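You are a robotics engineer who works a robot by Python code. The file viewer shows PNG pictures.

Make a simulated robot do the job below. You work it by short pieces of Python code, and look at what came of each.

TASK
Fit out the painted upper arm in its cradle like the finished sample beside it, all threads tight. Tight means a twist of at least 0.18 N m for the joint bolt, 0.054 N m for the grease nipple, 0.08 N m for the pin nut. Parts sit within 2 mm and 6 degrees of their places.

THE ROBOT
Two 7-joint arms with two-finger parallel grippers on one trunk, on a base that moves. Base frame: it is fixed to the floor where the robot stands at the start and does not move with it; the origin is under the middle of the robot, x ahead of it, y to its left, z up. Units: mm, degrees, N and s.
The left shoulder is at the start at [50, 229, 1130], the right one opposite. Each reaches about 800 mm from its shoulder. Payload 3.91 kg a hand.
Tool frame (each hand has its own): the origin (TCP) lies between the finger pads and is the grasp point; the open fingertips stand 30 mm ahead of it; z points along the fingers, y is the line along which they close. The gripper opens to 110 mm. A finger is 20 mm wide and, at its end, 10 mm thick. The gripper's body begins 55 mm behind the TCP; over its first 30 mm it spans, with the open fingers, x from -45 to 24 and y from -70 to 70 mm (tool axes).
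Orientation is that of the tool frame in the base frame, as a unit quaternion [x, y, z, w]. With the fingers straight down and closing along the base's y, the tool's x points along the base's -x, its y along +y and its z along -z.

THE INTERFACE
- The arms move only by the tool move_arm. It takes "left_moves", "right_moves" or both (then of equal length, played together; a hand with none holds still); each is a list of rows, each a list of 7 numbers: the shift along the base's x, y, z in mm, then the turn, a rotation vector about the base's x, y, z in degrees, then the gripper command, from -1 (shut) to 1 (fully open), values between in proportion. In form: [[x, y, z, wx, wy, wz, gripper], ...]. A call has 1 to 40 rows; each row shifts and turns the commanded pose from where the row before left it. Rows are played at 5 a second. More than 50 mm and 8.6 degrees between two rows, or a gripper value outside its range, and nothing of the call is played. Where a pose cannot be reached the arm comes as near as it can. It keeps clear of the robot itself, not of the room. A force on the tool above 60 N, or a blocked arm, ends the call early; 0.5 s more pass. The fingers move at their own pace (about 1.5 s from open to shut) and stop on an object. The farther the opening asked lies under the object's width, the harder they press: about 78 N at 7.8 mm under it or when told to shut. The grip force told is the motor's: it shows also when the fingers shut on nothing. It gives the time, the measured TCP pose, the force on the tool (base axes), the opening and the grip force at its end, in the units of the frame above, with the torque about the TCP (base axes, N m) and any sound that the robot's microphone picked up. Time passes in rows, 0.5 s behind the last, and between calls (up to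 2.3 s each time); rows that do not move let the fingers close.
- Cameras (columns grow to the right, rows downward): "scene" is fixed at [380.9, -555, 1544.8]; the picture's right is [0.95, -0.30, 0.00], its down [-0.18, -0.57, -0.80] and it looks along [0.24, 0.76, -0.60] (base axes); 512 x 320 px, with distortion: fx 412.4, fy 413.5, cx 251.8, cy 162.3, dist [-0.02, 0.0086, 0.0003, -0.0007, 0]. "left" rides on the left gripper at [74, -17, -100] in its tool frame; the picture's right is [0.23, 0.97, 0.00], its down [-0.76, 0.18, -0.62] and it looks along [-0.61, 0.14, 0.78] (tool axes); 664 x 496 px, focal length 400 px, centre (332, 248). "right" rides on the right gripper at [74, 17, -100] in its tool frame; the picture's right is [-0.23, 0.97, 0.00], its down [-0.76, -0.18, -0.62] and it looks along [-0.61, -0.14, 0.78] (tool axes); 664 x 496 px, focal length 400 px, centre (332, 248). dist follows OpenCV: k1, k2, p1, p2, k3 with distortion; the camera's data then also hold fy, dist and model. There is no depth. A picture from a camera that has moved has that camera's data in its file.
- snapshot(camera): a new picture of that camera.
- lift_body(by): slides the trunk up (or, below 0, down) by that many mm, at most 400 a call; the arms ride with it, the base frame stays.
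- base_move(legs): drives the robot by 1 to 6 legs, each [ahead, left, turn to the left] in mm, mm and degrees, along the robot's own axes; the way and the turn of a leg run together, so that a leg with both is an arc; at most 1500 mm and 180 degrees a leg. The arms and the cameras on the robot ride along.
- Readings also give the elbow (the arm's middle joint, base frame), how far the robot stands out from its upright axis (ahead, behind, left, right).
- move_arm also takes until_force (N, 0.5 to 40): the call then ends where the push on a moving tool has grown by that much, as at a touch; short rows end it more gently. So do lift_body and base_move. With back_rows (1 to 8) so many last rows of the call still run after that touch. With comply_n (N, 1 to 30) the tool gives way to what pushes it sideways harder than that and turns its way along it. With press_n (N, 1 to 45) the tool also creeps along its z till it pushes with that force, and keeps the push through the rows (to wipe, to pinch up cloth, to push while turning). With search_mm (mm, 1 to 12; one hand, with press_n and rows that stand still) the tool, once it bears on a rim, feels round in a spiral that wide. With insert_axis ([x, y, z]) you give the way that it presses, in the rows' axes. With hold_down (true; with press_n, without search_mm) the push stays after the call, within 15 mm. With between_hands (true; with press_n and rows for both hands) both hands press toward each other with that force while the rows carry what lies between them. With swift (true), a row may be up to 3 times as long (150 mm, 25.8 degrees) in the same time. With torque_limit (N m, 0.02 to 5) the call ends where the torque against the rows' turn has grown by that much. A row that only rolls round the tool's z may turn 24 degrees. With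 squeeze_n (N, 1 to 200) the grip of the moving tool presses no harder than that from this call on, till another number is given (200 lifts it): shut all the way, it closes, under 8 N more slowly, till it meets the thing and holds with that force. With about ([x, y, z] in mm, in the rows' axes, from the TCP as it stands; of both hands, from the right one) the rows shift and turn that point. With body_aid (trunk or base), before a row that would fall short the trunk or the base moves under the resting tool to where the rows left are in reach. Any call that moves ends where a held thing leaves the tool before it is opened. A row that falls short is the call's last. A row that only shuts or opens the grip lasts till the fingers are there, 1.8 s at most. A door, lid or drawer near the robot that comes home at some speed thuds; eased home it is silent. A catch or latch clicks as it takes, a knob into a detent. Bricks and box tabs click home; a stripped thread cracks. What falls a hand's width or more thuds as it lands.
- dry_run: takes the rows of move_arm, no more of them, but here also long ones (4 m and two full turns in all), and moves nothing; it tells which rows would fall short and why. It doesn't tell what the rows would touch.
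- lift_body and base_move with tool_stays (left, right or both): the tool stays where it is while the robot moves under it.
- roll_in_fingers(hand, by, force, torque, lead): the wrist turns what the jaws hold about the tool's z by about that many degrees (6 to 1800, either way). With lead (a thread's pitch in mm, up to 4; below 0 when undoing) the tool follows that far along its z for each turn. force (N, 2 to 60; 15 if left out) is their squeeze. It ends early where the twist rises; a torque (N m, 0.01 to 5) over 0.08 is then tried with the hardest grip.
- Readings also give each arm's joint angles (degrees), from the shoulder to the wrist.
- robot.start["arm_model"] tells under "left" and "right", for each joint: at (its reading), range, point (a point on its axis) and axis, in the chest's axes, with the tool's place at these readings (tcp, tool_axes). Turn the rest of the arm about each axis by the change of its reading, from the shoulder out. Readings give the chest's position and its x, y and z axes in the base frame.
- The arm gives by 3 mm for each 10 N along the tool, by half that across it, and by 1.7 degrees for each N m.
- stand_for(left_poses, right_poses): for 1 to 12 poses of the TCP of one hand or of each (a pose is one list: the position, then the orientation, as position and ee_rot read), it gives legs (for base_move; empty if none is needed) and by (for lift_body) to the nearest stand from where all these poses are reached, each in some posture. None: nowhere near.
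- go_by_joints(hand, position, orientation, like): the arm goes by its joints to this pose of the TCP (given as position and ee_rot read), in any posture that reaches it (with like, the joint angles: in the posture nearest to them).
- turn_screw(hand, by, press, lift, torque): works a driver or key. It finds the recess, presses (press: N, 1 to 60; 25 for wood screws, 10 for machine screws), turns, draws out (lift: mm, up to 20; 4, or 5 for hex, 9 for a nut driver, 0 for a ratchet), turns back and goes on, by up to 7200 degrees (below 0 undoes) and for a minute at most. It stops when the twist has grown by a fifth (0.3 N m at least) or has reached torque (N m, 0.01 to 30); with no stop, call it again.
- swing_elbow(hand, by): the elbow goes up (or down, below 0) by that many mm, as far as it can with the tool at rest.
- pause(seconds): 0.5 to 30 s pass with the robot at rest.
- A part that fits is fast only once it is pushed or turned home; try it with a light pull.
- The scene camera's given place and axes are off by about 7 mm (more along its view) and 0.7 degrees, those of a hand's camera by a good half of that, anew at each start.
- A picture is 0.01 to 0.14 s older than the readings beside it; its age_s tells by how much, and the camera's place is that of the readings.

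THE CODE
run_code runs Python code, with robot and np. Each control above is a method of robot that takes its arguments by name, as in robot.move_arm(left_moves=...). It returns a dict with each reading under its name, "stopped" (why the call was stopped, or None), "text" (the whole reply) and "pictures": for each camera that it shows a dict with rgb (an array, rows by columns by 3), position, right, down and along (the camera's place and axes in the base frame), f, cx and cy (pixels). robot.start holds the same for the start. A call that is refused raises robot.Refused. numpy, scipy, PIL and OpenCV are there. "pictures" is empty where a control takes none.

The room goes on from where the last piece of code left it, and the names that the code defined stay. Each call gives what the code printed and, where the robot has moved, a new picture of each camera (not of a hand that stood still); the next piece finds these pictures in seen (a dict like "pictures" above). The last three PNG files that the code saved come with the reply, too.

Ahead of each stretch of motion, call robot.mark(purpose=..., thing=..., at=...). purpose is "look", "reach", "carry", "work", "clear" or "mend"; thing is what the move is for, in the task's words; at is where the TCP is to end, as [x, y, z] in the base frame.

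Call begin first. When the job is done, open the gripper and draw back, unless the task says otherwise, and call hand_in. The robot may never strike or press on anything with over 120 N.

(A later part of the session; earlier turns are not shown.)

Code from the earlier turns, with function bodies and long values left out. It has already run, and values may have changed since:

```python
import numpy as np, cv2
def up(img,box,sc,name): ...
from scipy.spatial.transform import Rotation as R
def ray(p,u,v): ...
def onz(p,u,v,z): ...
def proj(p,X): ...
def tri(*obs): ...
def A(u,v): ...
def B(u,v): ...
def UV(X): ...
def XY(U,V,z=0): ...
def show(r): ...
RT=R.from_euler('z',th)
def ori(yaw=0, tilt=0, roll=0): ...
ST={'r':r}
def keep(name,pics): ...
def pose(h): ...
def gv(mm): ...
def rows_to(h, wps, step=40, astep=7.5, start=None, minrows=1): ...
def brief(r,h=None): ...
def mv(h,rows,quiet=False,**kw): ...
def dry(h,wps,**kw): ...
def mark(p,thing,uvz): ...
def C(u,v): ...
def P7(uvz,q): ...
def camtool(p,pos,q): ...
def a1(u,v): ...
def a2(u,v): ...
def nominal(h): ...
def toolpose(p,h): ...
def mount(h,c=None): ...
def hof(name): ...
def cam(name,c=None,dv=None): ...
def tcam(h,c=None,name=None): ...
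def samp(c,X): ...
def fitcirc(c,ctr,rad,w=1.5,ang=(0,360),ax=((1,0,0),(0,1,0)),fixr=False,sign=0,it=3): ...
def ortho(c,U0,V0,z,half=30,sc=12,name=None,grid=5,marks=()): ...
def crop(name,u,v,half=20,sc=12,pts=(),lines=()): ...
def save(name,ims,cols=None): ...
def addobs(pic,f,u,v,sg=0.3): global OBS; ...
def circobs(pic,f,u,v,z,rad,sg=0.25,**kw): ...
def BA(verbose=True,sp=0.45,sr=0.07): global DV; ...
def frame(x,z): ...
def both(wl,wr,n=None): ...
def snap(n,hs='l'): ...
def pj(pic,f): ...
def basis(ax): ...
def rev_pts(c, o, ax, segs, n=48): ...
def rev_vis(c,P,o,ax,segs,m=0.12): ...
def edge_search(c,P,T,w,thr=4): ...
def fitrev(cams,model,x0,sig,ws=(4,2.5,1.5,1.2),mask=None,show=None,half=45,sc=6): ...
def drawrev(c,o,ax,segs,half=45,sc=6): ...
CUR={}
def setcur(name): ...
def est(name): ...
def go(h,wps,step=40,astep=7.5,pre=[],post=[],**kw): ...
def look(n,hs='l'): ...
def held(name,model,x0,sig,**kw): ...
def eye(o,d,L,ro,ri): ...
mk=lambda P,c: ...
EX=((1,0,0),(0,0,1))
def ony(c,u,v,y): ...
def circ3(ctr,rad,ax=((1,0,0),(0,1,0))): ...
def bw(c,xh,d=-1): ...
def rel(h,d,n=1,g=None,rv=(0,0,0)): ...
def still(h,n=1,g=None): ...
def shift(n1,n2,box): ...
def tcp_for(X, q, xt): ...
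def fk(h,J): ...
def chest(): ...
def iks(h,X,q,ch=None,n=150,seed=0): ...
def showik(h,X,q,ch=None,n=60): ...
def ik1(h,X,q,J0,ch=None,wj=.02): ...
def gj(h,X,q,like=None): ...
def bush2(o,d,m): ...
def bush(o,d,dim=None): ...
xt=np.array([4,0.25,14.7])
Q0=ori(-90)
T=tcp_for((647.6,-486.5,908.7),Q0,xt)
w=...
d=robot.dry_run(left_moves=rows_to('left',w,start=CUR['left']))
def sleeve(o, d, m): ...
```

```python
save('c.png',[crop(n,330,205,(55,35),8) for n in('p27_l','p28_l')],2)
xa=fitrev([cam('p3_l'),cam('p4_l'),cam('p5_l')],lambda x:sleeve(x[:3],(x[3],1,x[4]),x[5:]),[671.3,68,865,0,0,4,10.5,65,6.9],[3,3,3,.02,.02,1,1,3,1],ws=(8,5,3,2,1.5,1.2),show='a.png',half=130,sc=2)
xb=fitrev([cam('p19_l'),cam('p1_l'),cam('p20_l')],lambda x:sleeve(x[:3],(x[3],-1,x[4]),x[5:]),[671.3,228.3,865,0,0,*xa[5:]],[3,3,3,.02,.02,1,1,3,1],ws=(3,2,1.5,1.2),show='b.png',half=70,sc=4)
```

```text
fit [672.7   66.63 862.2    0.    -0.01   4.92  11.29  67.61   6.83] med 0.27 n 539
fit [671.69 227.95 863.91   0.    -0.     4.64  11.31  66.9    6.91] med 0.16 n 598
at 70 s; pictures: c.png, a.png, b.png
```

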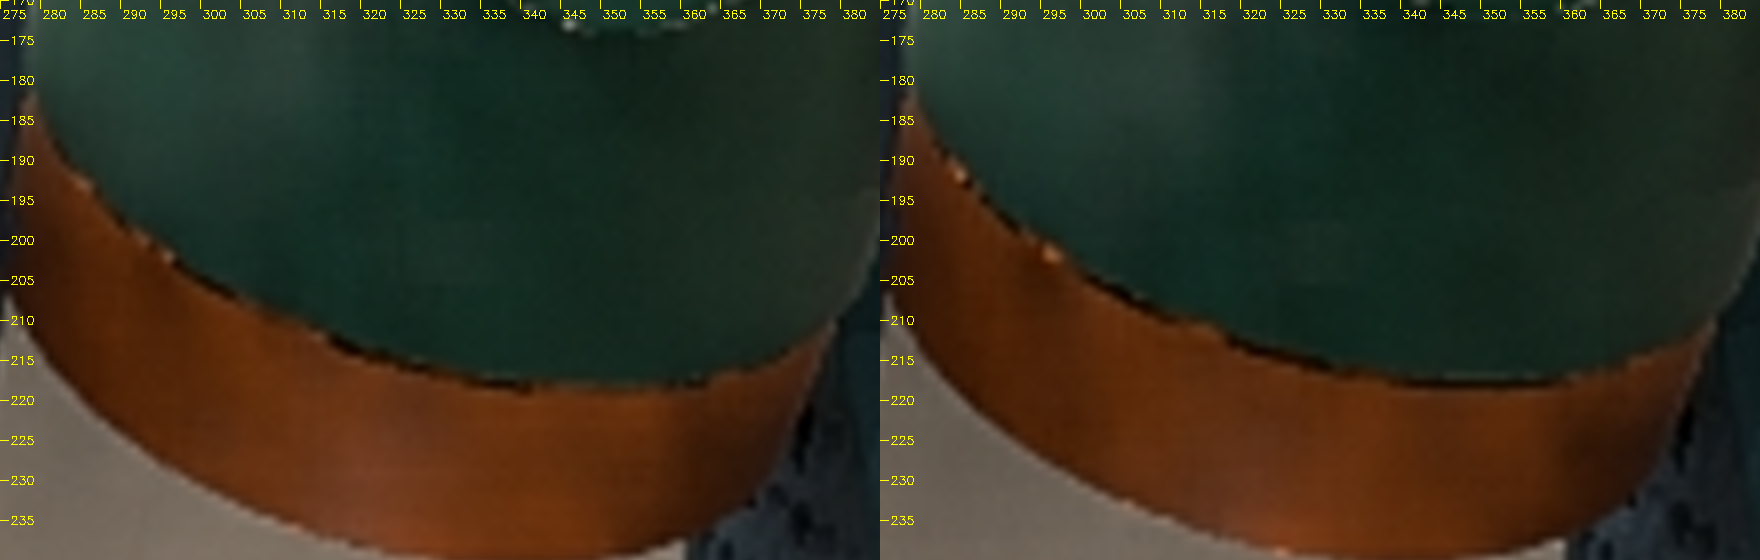

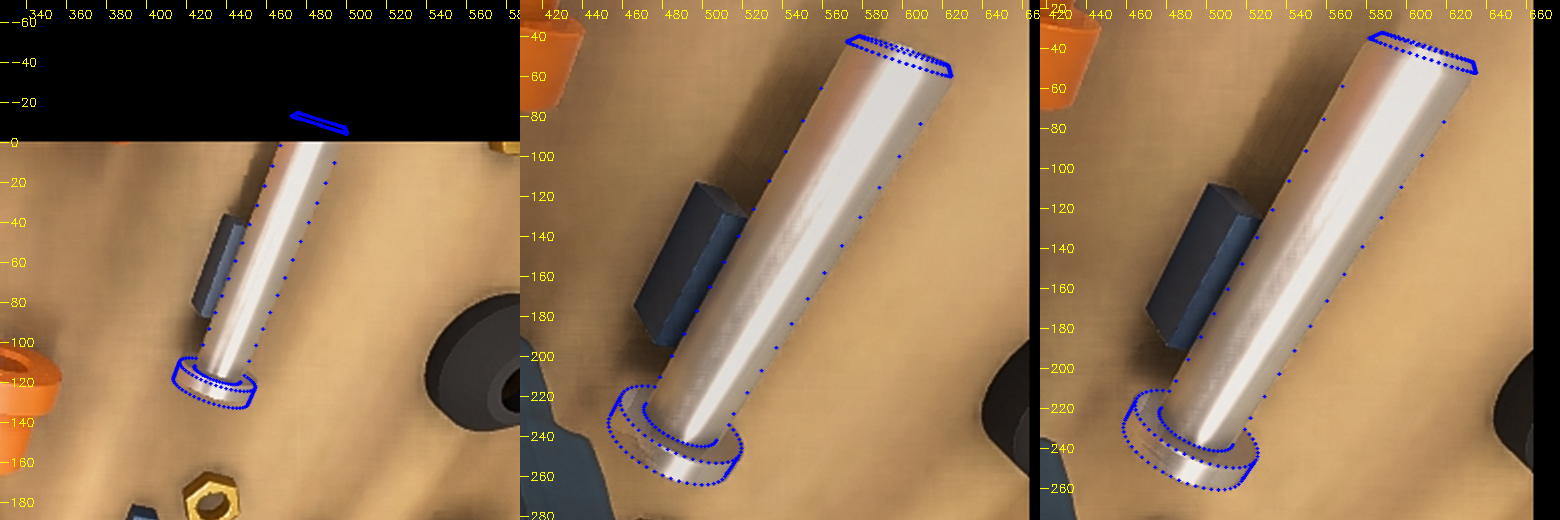

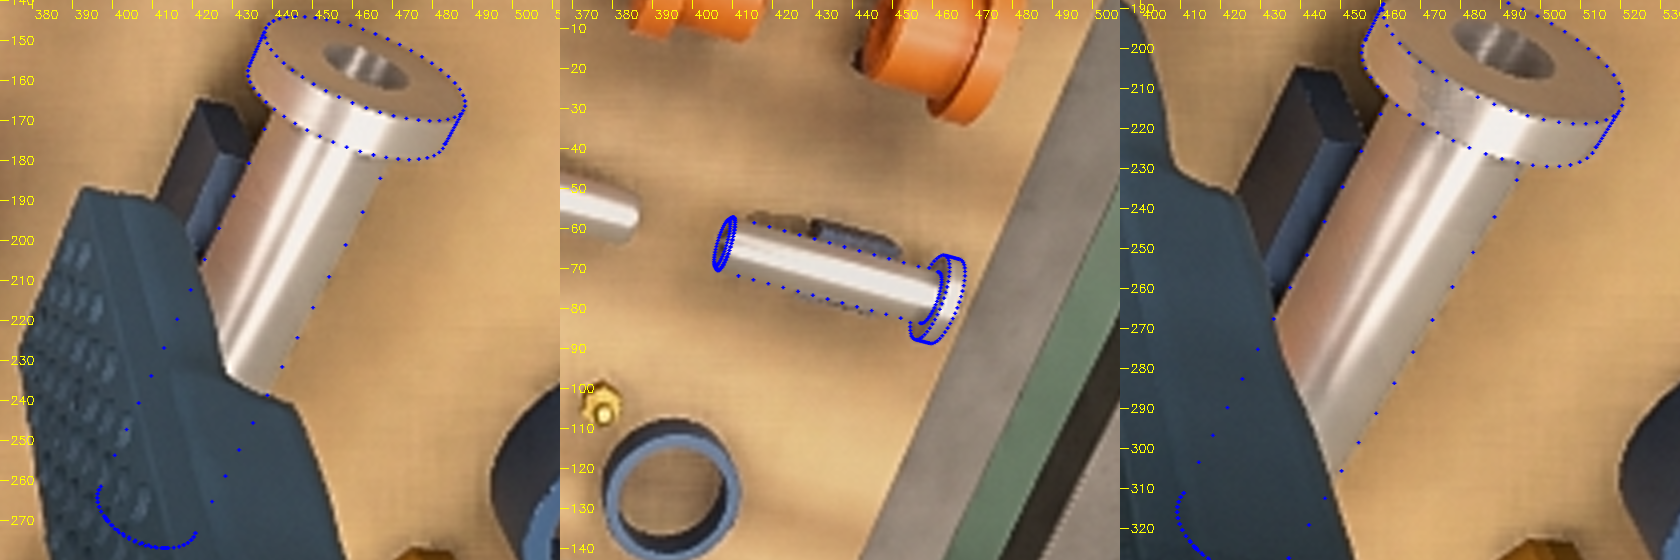

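```python
SM=[4.7,11.3,67,6.9]
P=cam('p28_l')['P']
mark('clear','bush',P+[0,-6,50])
CUR.clear()
r=mv('left',still('left',1,gv(42)),quiet=True)
CUR['left']=(XY(*(P+[0,-1,0])),pose('left')[1])
mark('reach','sleeve',(672.4,60.6,883))
r=go('left',[(P+[0,-4,25],Q0,None,25),(P+[2,15,60],None,None),((668,-130,988),None,gv(36),48),((672.4,30,945),None,None,45),((672.4,61,910),None,None,25),((672.4,61,884),None,None,13)])
look('p29')
x=fitrev([cam('p29_l')],lambda x:sleeve(x[:3],(x[3],1,0),SM),[672.4,66.8,863,0],[2,3,.5,.02],ws=(5,3,2,1.5,1.2),show='a.png',half=110,sc=4)
P=cam('p29_l')['P'];print(P,x[:3]-P)
```

```text
left UVz [670.9  59.4 882.5] rotvec [  0.25  -0.05 -90.24] F [-0.45 -0.04 -0.4 ] T [-0.02  0.03  0.  ] gap 36.4 gf 0.0 elbow [ 447.04  235.16 1178.1 ] J [62.2, 84.1, -87.8, 123.1, 72.9, -70.5, -48.1]
t 75.1 stopped None chest [ 351.76 -302.6  1202.6 ]
  > left joints allow a turn about the tool's z of: [120.0, -220.0]
p29 l pic pose [672.03  57.46 883.42] [  0.14  -0.11 -90.14]
fit [672.29  68.16 864.47  -0.  ] med 0.1 n 133
[671.47  58.43 882.96] [  0.82   9.73 -18.49]
at 75 s; pictures: scene, left, a.png
```

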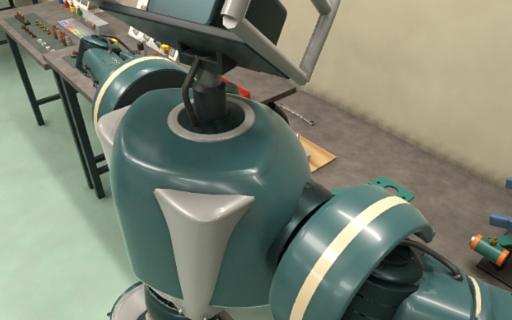

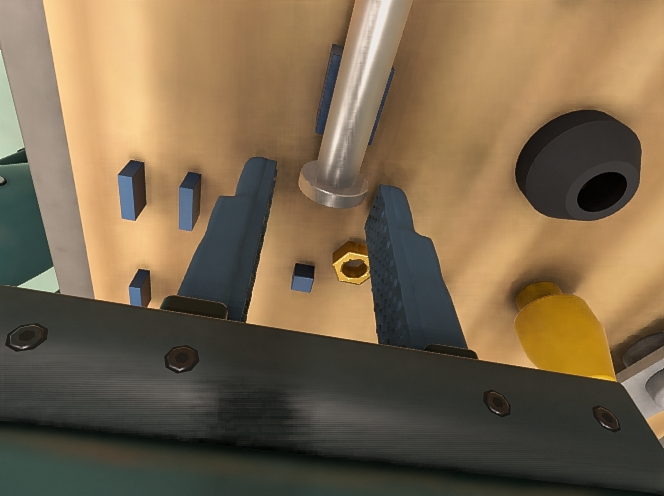

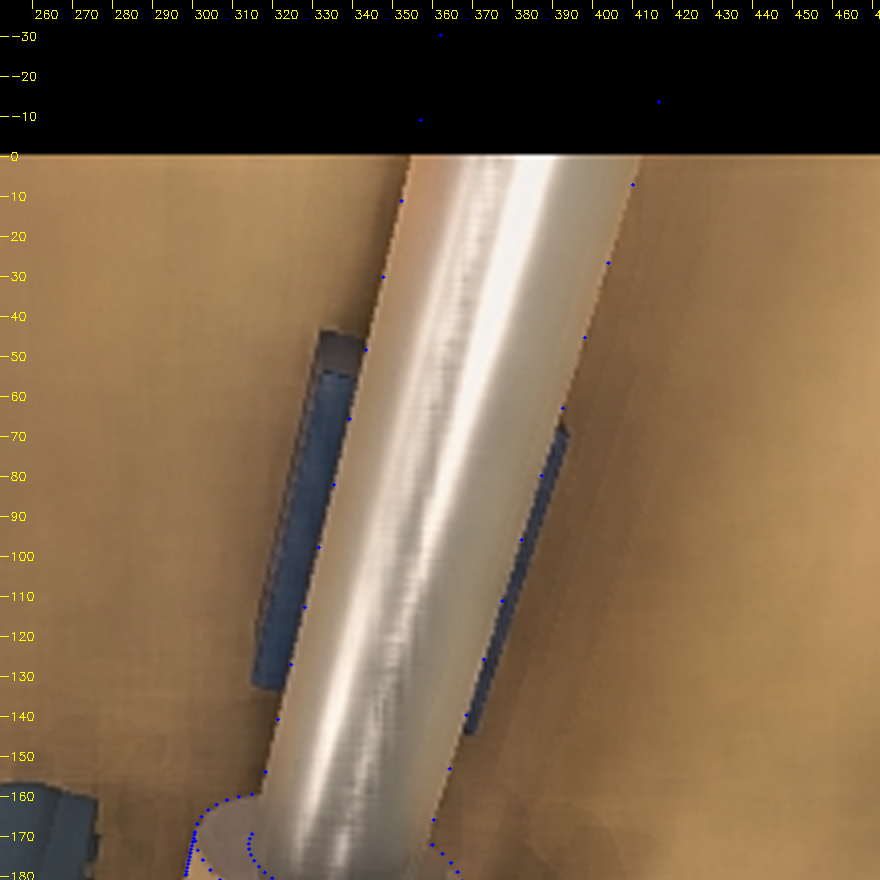

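```python
CUR.clear()
r=mv('left',rel('left',(.6,3.2,0),1,gv(30)))
look('p30')
def fithead(name,d,x0,show='a.png'):
    t=tcam('left',name=name)
    x=fitrev([t],lambda x:sleeve(x[:3],(d,x[3],x[4]),SM),x0,[3,2,.6,.02,.005],ws=(5,3,2,1.5,1.2))
    o,a,sg=sleeve(x[:3],(d,x[3],x[4]),SM);P,T=rev_pts(t,o,a,sg);v=rev_vis(t,P,o,a,sg)
    save(show,crop(name,325,205,(80,70),6,pts=proj(t,P[v])));return x
x=fithead('p30_l',1,[6.3,0.2,19.3,0,0])
```

```text
left UVz [671.62  62.78 883.2 ] rotvec [  0.25  -0.05 -90.24] F [0.15 0.37 1.2 ] T [-0.05 -0.01 -0.01] gap 30.5 gf 0.1 elbow [ 447.04  235.16 1178.1 ] J [62.2, 84.3, -87.7, 122.6, 73.2, -70.4, -48.8]
t 75.7 stopped None chest [ 351.79 -302.51 1202.6 ]
  > left joints allow a turn about the tool's z of: [120.0, -220.0]
p30 l pic pose [672.77  62.24 883.17] [  0.16   0.03 -90.15]
fit [ 7.06 -0.45 17.99 -0.    0.03] med 0.12 n 134
at 76 s; pictures: scene, left, a.png
```

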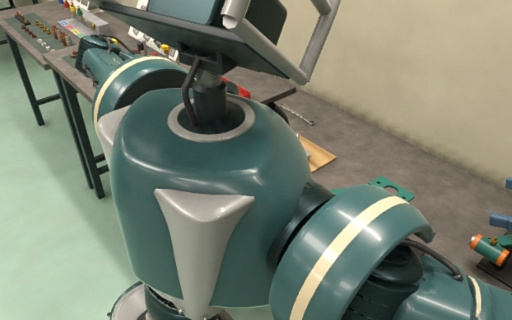

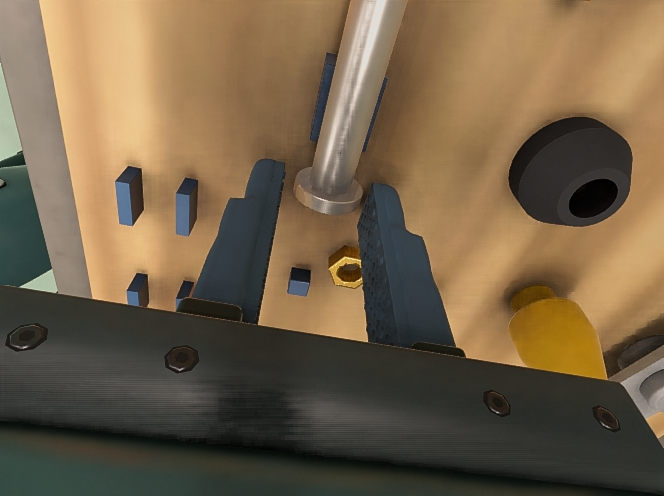

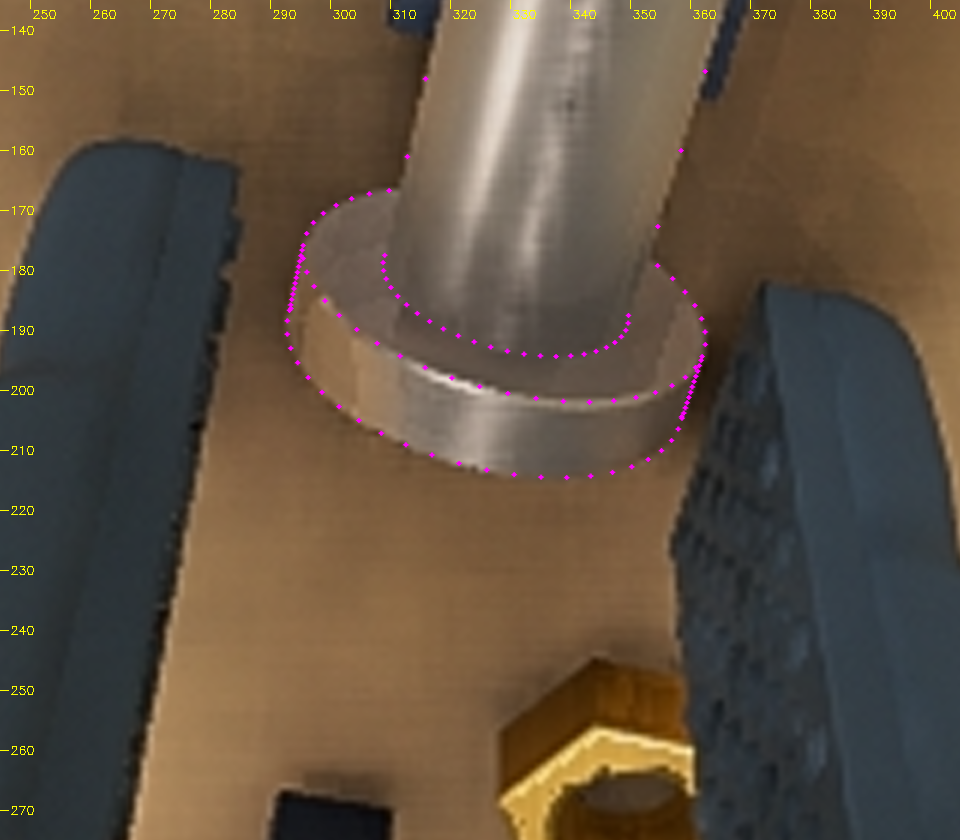

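```python
CUR.clear()
r=mv('left',rel('left',(-.3,.7,0),1)+still('left',3,-1))
look('p31')
x=fithead('p31_l',1,[5.9,0.2,18.8,0,0],'b.png')
mark('carry','sleeve',(647.5,-540,928))
CUR.clear()
r=mv('left',rel('left',(0,0,24),2))
look('p32')
x=fithead('p32_l',1,x)
```

```text
left UVz [671.14  63.19 882.8 ] rotvec [  0.25  -0.05 -90.24] F [0.6  0.41 0.7 ] T [ 0.04  0.02 -0.01] gap 21.2 gf 78.2 elbow [ 448.33  232.48 1182.5 ] J [62.1, 84.5, -87.7, 122.7, 73.2, -70.3, -48.9]
t 76.8 stopped None chest [ 351.79 -302.51 1202.6 ]
  > left_mean force: [-0.18, -0.2, 0.48]
  > right_mean force: [-0.26, 0.25, -0.1]
  > left joints allow a turn about the tool's z of: [120.0, -220.0]
p31 l pic pose [671.49  63.28 883.32] [  0.16   0.08 -90.08]
fit [ 6.12  0.08 18.6   0.01  0.01] med 0.19 n 139
left UVz [669.41  63.45 908.4 ] rotvec [  0.12  -0.02 -90.08] F [ 0.74 -0.3   0.4 ] T [-0.   -0.01  0.04] gap 21.1 gf 77.4 elbow [ 438.2   233.02 1185.2 ] J [64.1, 86.3, -85.2, 124.8, 76.1, -73.8, -49.5]
t 77.7 stopped None chest [ 351.79 -302.51 1202.6 ]
  > left joints allow a turn about the tool's z of: [120.0, -220.0]
p32 l pic pose [671.21  63.16 908.43] [  0.14   0.08 -90.07]
fit [ 6.14  0.02 18.49  0.01  0.01] med 0.18 n 140
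at 78 s; pictures: scene, left, b.png, a.png
```

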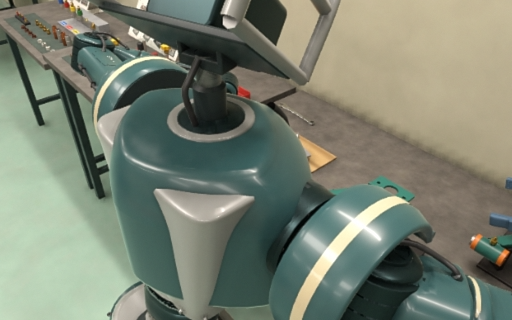

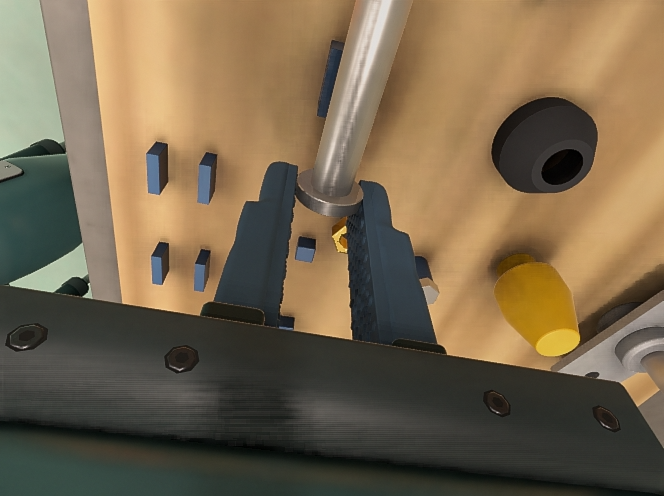

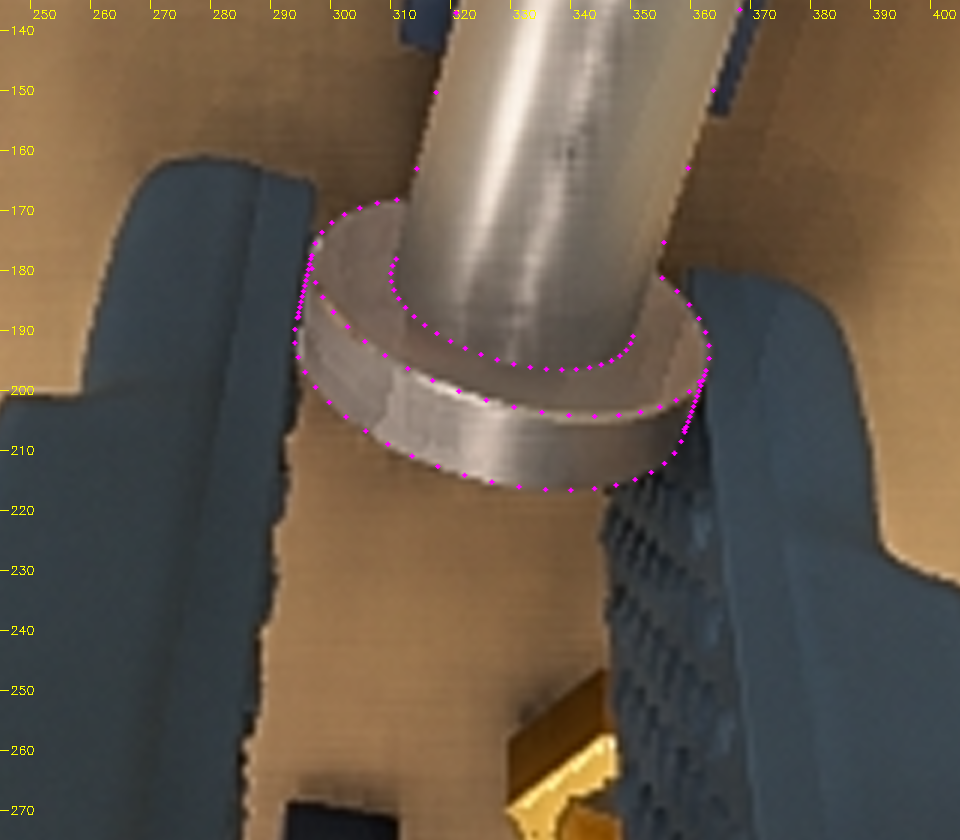

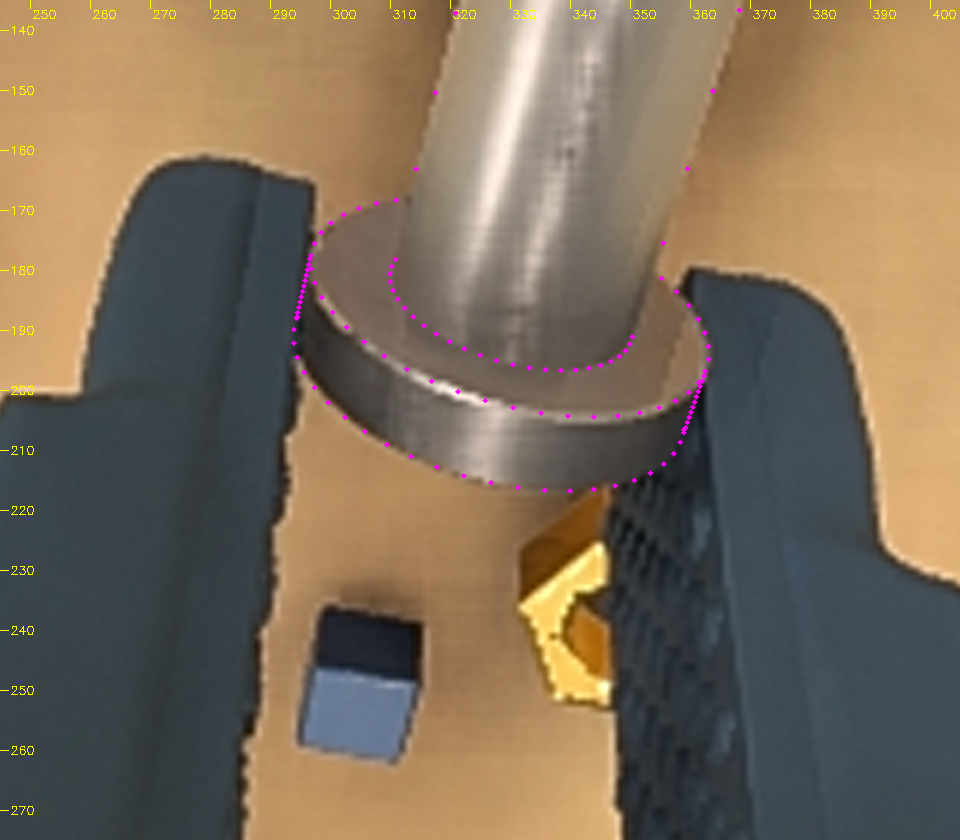

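```python
xs=np.array([6.1,0.05,18.7])
T=tcp_for((647.3,-534,908.7),Q0,xs);print(T)
w=[((672,-20,955),Q0,None,45),((668,-130,985),None,None,45),((652,-515,980),None,None,48),(T+[0,-2,30],None,None,25),(T,None,None,15)]
d=robot.dry_run(left_moves=rows_to('left',w+[(T+[0,66,0],None,None)],start=CUR['left']));print(d['text'])
```

```text
[ 647.25 -540.1   927.4 ]
left hand would fall short: row 16, 17 (row 16: joint 2 at its end (1 is at the shoulder); short by 14.0 mm and 0.0 degrees; another posture of the arm reaches the last pose; with body_aid the robot looks for a place from which the rows are in reach)
at 78 s; pictures: scene
```

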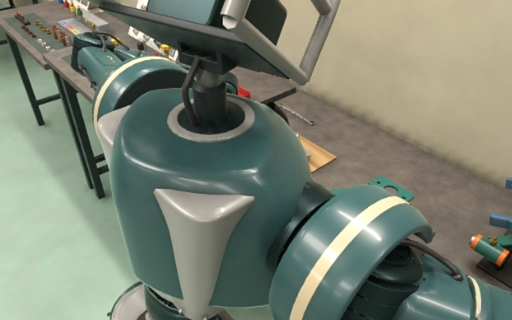

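```python
def bestik(h,X,q,turn,ch=None):
    ch=chest() if ch is None else np.array(ch);Rz=R.from_euler('z',turn,degrees=True)
    Xl=Rz.inv().apply(np.array(X)-ch)+ch;ql=RT*Rz.inv()*RT.inv()*q
    J,e=ik1(h,Xl,ql,[76,0,-95,80,78,-88,10],ch,wj=.01);return np.round(J),round(e,1)
for turn in(0,-6,-10):
    print(turn)
    for X,q in[((647,-542,927),Q0),((919,178,880),ori(0)),((919,178,880),ori(-90)),((648,-181,960),ori(0)),((648,-100,930),Q0),((867,-340,950),ori(0))]: print('  ',X,bestik('left',X,q,turn))
print(robot.stand_for(left_poses=[P7((647,-545,927),Q0),P7((919,178,880),ori(0)),P7((648,-181,960),ori(0))])['text'])
```

```text
0
   (647, -542, 927) (array([ 71., -23., -90.,  74.,  71., -90.,   7.]), np.float64(24.4))
   (919, 178, 880) (array([ 74.,  44., -85.,  38.,  88., -77.,  -6.]), np.float64(0.0))
   (919, 178, 880) (array([ 74.,  44., -85.,  38.,  88., -77., -96.]), np.float64(0.0))
   (648, -181, 960) (array([ 73.,  42., -85., 134.,  77., -94.,  91.]), np.float64(0.0))
   (648, -100, 930) (array([ 78.,  60., -98., 137.,  73., -82., -12.]), np.float64(0.0))
   (867, -340, 950) (array([ 80.,   2., -86.,  63.,  79., -89.,  62.]), np.float64(0.0))
-6
   (647, -542, 927) (array([ 76., -22., -94.,  71.,  77., -87.,  10.]), np.float64(0.0))
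   (919, 178, 880) (array([ 72.,  56., -85.,  49.,  90., -75.,  -2.]), np.float64(0.0))
   (919, 178, 880) (array([ 72.,  56., -86.,  49.,  90., -75., -92.]), np.float64(0.0))
   (648, -181, 960) (array([ 73.,  49., -86., 139.,  76., -93.,  95.]), np.float64(0.0))
   (648, -100, 930) (array([ 77.,  69., -98., 142.,  71., -81., -10.]), np.float64(0.0))
   (867, -340, 950) (array([ 79.,  11., -85.,  72.,  79., -89.,  67.]), np.float64(0.0))
-10
   (647, -542, 927) (array([ 76., -18., -93.,  75.,  77., -88.,  13.]), np.float64(0.0))
   (919, 178, 880) (array([ 71.,  64., -87.,  54.,  91., -74.,  -1.]), np.float64(0.0))
   (919, 178, 880) (array([ 71.,  64., -86.,  54.,  91., -74., -91.]), np.float64(0.0))
   (648, -181, 960) (array([ 73.,  55., -86., 143.,  76., -92.,  97.]), np.float64(0.0))
   (648, -100, 930) (array([  84.,   75., -107.,  144.,   71.,  -78.,   -8.]), np.float64(2.8))
   (867, -340, 950) (array([ 79.,  17., -85.,  78.,  79., -90.,  70.]), np.float64(0.0))
legs: [[0.0, 0.0, -15.0]]
by: -200.0
at 78 s; pictures: scene
```

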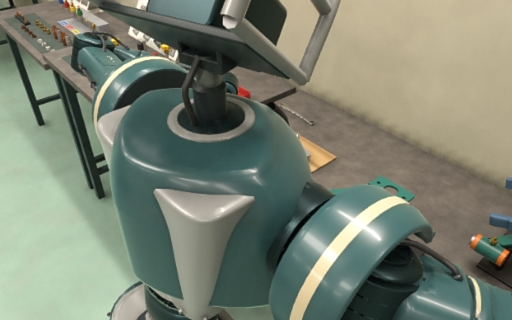

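```python
ch=chest()+[-10,-18,0]
for X,q in[((647,-544,927),Q0),((919,178,880),ori(0)),((648,-181,960),ori(0)),((648,-100,930),Q0)]: print('  ',X,bestik('left',X,q,-7,ch))
mark('carry','sleeve',(647.3,-540,927.4))
r=go('left',[((660,0,960),Q0,None,45),((655,-50,985),None,None,45)])
r=robot.base_move(legs=[[-9,-19,-7]],tool_stays='right');ST['r']=r;brief(r);print(r['robot x, y, heading'])
look('p33','lr')
w=[((652,-515,980),Q0,None,48),(T+[0,-2,30],None,None,25),(T,None,None,15)]
d=robot.dry_run(left_moves=rows_to('left',w+[(T+[0,66,0],None,None)],start=CUR['left']));print(d['text'])
```

```text
(647, -544, 927) (array([ 77., -18., -93.,  75.,  77., -88.,  11.]), np.float64(0.0))
   (919, 178, 880) (array([ 72.,  55., -84.,  40.,  90., -76.,  -8.]), np.float64(0.0))
   (648, -181, 960) (array([ 74.,  55., -86., 140.,  77., -91.,  91.]), np.float64(0.0))
   (648, -100, 930) (array([ 77.,  74., -97., 141.,  72., -80., -15.]), np.float64(0.0))
left UVz [657.12 -50.   985.7 ] rotvec [  0.3    0.2  -90.14] F [ 1.11  0.09 -0.9 ] T [-0.04 -0.    0.  ] gap 21.1 gf 77.7 elbow [ 515.   217.3 1177.6] J [79.9, 72.2, -84.2, 138.1, 85.0, -89.9, -24.3]
t 78.9 stopped None chest [ 351.85 -301.03 1196.6 ]
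  > left joints allow a turn about the tool's z of: [140.0, -190.0]
left UVz [ 675.66 -105.81  985.4 ] rotvec [  0.28   0.08 -97.21] F [ 0.02  0.32 -0.7 ] T [-0.02 -0.02  0.  ] gap 21.1 gf 78.0 elbow [ 568.99  170.47 1182.4 ] J [79.4, 72.3, -84.4, 137.9, 84.4, -89.4, -24.4]
right UVz [ 841.33 -548.94 1059.9 ] rotvec [ 50.69  62.6  -66.51] F [-0.91  0.69  0.6 ] T [-0.01 -0.01  0.02] gap 110.1 gf 0.1 elbow [ 580.26 -767.45 1141.1 ] J [75.9, 39.9, -81.0, 58.4, -23.9, 89.2, -95.3]
t 80.6 stopped None chest [ 342.41 -320.94 1199.2 ]
[437.4, -166.9, 14.9]
p33 l pic pose [ 675.28 -105.1   985.27] [  0.07  -0.02 -97.2 ]
p33 r pic pose [ 841.75 -549.96 1060.22] [ 50.63  62.66 -66.58]
every row is in reach
at 81 s; pictures: scene, left
```

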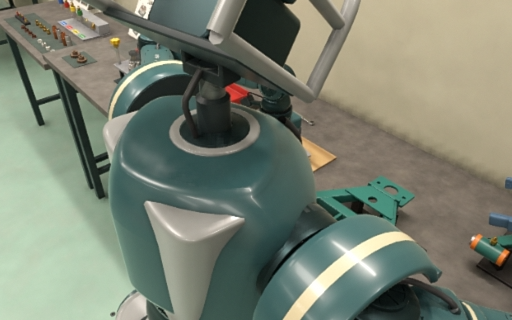

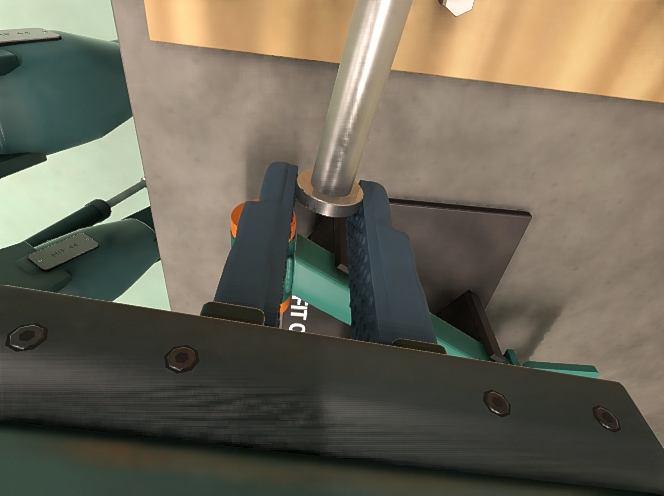

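```python
r=go('left',w)
look('p34','lr')
c=cam('p34_l');print(T)
x=fithead('p34_l',1,[6.1,0.05,18.6,0.005,0.005])
print('head',c['P']+c['Q']@x[:3],'tip',c['P']+c['Q']@(x[:3]+67*np.array([1,x[3],x[4]])))
save('a.png',crop('p34_r',150,270,(130,100),5))
```

```text
left UVz [ 646.51 -543.14  927.5 ] rotvec [  0.     0.   -89.83] F [-0.35  1.   -1.  ] T [-0.01  0.01 -0.02] gap 21.1 gf 77.5 elbow [ 687.11 -246.98 1129.6 ] J [76.4, -17.4, -92.1, 76.1, 76.8, -88.8, 11.3]
t 83.7 stopped None chest [ 341.35 -321.16 1198.3 ]
  > left joints allow a turn about the tool's z of: [180.0, -170.0]
p34 l pic pose [ 648.51 -543.76  927.71] [  0.03  -0.23 -89.77]
p34 r pic pose [ 841.51 -550.33 1060.14] [ 50.67  62.66 -66.62]
[ 647.25 -540.1   927.4 ]
fit [ 6.11  0.03 18.49  0.01  0.01] med 0.18 n 138
head [ 647.55 -537.35  909.12] tip [ 648.07 -470.35  908.09]
at 84 s; pictures: scene, left, a.png
```

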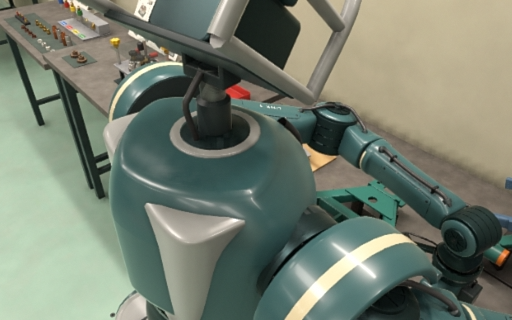

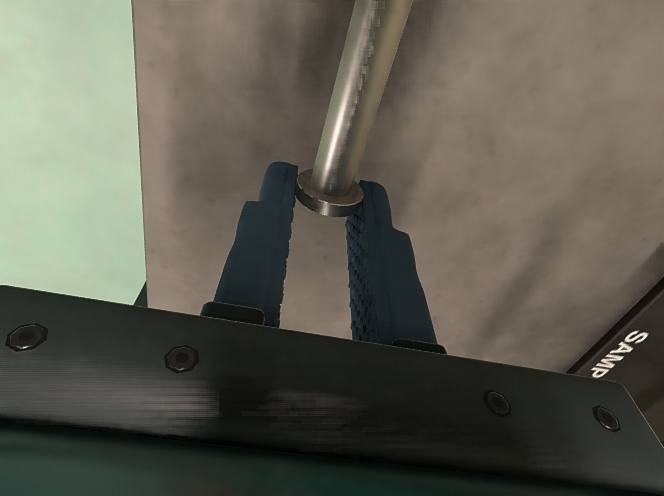

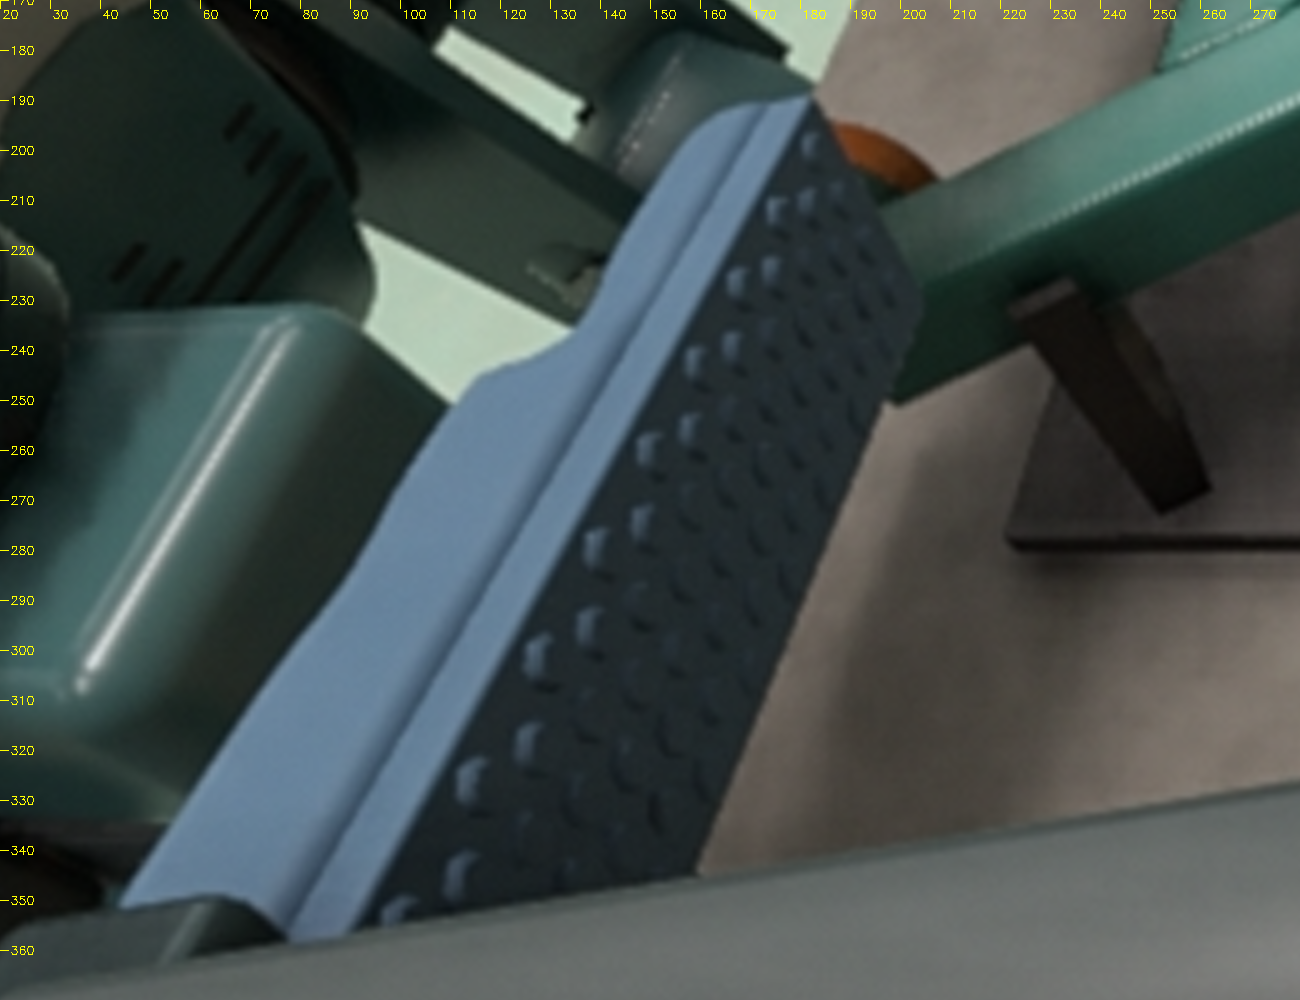

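```python
mark('work','sleeve',(647.3,-473,927.4))
CUR.clear()
r=mv('left',rel('left',(-.4,4,.3),1)+rel('left',(0,9,0),3)+rel('left',(0,22,0),4),until_force=6)
look('p35')
x=fithead('p35_l',1,[6.1,0.05,18.6,0.005,0.005])
```

```text
left UVz [ 647.52 -505.69  928.7 ] rotvec [  0.08  -0.27 -89.73] F [ 0.87 -0.24 -0.9 ] T [ 0.    0.   -0.01] gap 21.2 gf 78.1 elbow [ 697.   -207.83 1129.6 ] J [77.0, -10.3, -92.7, 86.4, 77.1, -88.8, 14.5]
t 85.7 stopped None chest [ 341.33 -320.93 1198.5 ]
  > left joints allow a turn about the tool's z of: [180.0, -170.0]
p35 l pic pose [ 647.41 -506.08  928.45] [  0.    -0.25 -89.81]
fit [ 6.17  0.05 18.3   0.01  0.02] med 0.17 n 121
at 86 s; pictures: scene, left, a.png
```

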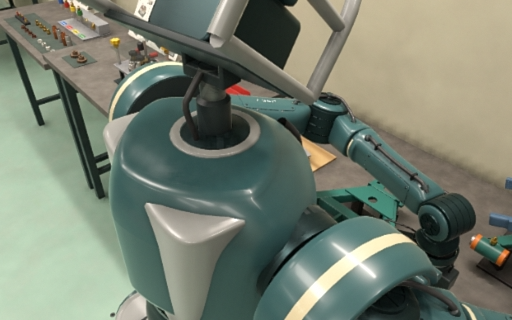

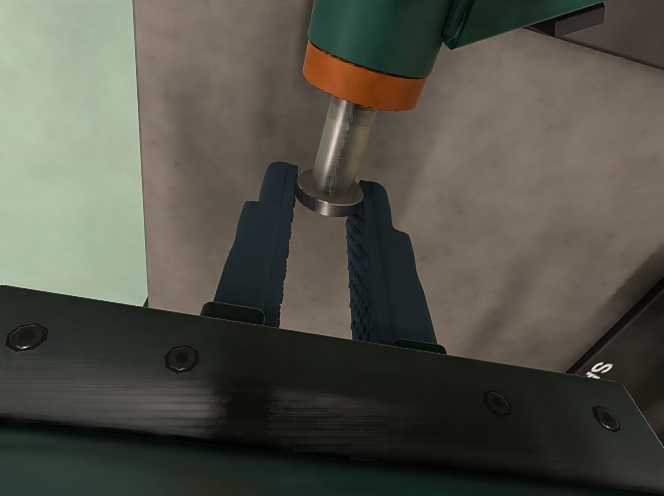

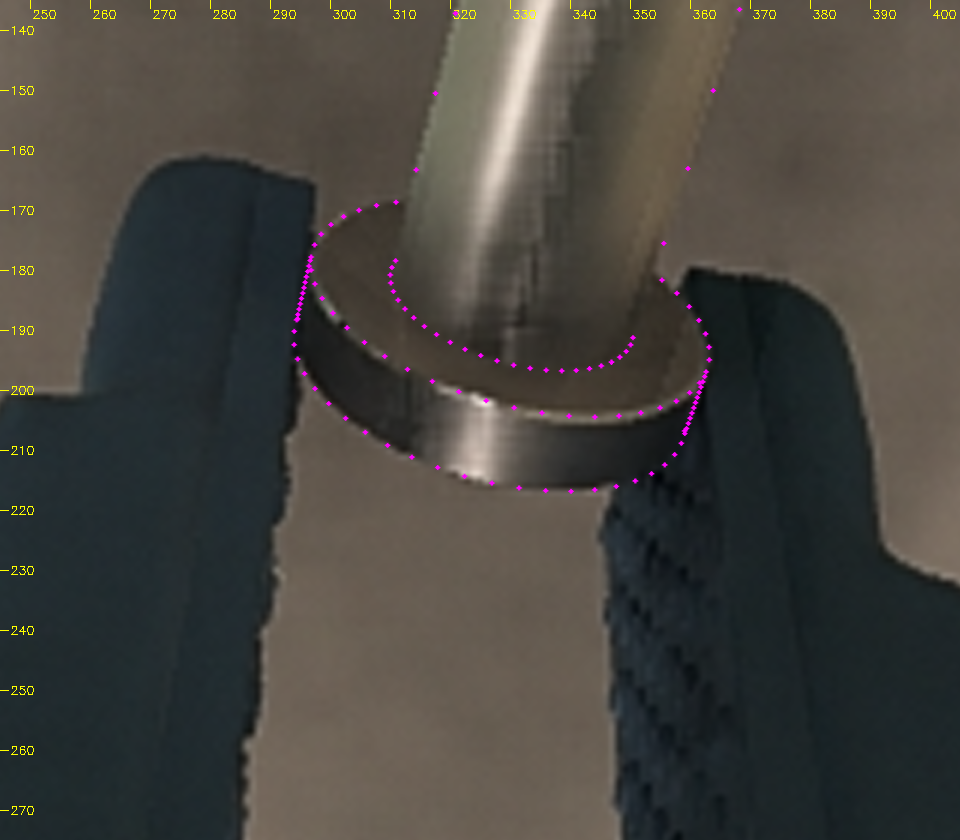

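```python
CUR.clear()
r=mv('left',rel('left',(0,28,-.3),6)+rel('left',(0,11.5,0),6),until_force=20)
look('p36')
save('a.png',crop('p36_l',335,170,(80,70),6))
```

```text
left UVz [ 646.24 -472.81  928.1 ] rotvec [ -0.27  -0.73 -89.98] F [  1.59 -13.69  -2.6 ] T [-0.16 -0.08  0.02] gap 21.2 gf 77.7 elbow [ 712.77 -177.86 1127.9 ] J [76.8, -3.6, -92.7, 95.4, 76.1, -88.7, 16.7]
t 88.3 stopped None chest [ 342.02 -321.64 1197.1 ]
  > left joints allow a turn about the tool's z of: [190.0, -170.0]
p36 l pic pose [ 647.11 -473.67  928.15] [ -0.27  -0.86 -89.66]
at 88 s; pictures: scene, left, a.png
```

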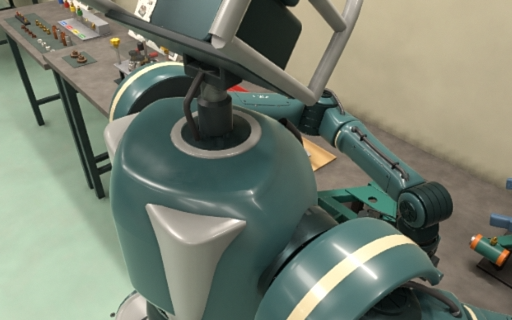

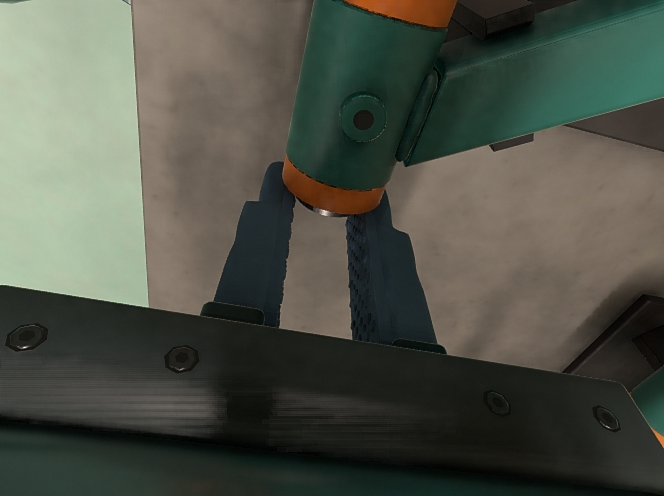

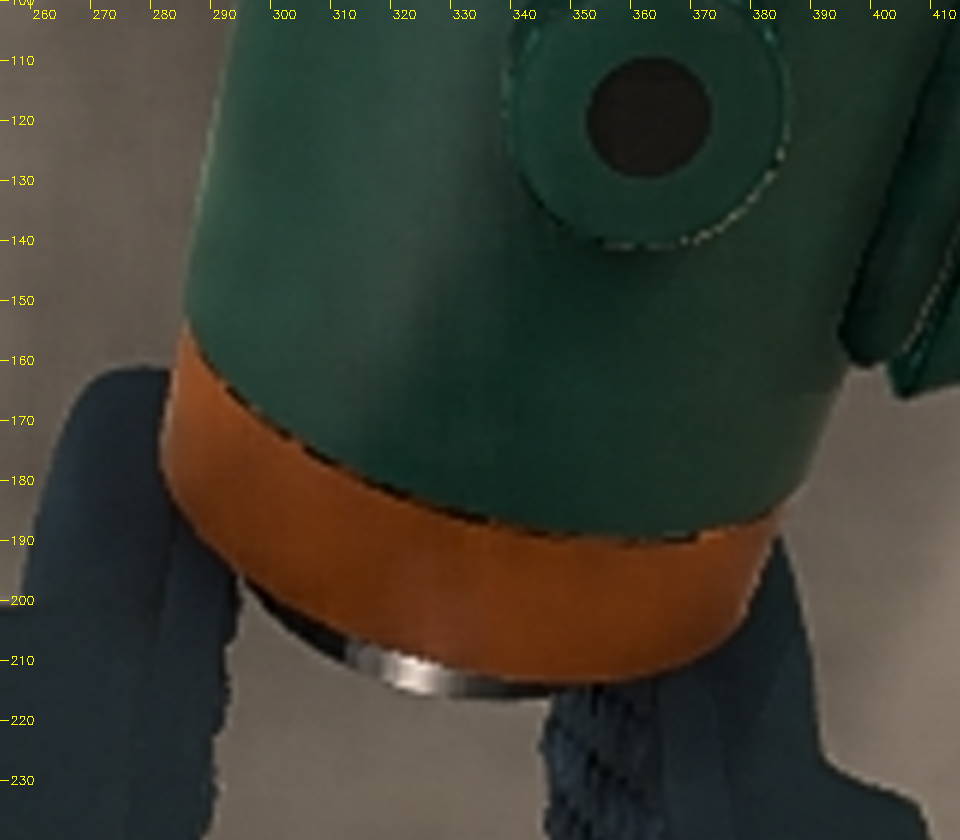

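```python
def gapfit(name,d,x0):
    return fitrev([tcam('left',name=name)],lambda x:(x[:3],(d,0,0),[(0,8.7,16.8,16.8,0),(8.8,52.3,17,17,0)]),x0,[3,2,.3],ws=(3,2,1.5,1.2),mask=lambda P,c:abs(P[:,0]-x0[0])<10)
gapfit('p36_l',1,[11,0.1,18.6])
CUR.clear()
r=mv('left',rel('left',(0,5,0),5),until_force=14)
look('p37')
gapfit('p37_l',1,[11,0.1,18.6])
save('a.png',crop('p37_l',335,170,(80,70),6))
```

```text
fit [10.77  0.57 19.27] med 0.35 n 91
left UVz [ 646.16 -472.46  928.2 ] rotvec [ -0.82  -1.53 -89.98] F [  2.36 -25.65  -4.8 ] T [-0.45 -0.09 -0.04] gap 21.2 gf 78.5 elbow [ 712.96 -172.33 1127.9 ] J [76.7, -2.9, -92.6, 96.3, 75.7, -88.1, 16.8]
t 89.5 stopped None chest [ 341.36 -323.   1197.  ]
  > left joints allow a turn about the tool's z of: [190.0, -170.0]
p37 l pic pose [ 648.   -472.53  928.5 ] [ -0.77  -1.56 -90.02]
fit [10.18  0.59 19.3 ] med 0.26 n 85
at 90 s; pictures: scene, a.png
```

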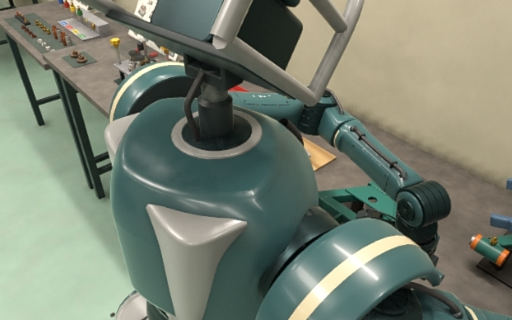

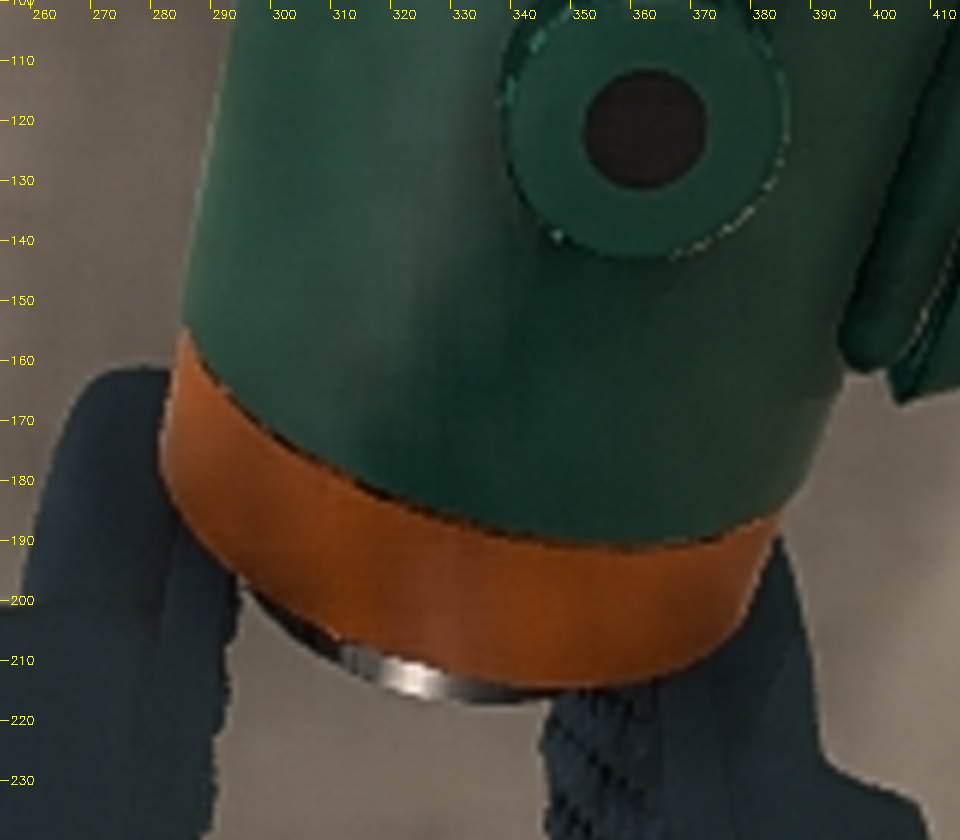

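```python
CUR.clear()
r=mv('left',rel('left',(0,-13,0),5))
look('p38')
gapfit('p38_l',1,[11.5,0.4,19])
save('a.png',crop('p38_l',335,170,(80,70),6))
```

```text
left UVz [ 647.42 -474.69  927.7 ] rotvec [  0.1   -0.15 -89.98] F [ 1.36 -0.12 -0.5 ] T [-0.07 -0.03 -0.1 ] gap 21.2 gf 78.3 elbow [ 708.97 -181.93 1124.6 ] J [76.7, -4.7, -92.8, 93.8, 76.4, -89.3, 16.1]
t 90.9 stopped None chest [ 342.69 -319.43 1196.9 ]
  > left joints allow a turn about the tool's z of: [190.0, -170.0]
p38 l pic pose [ 647.94 -475.25  927.63] [  0.11  -0.19 -89.94]
fit [12.19  0.73 19.82] med 0.32 n 91
at 91 s; pictures: scene, a.png
```

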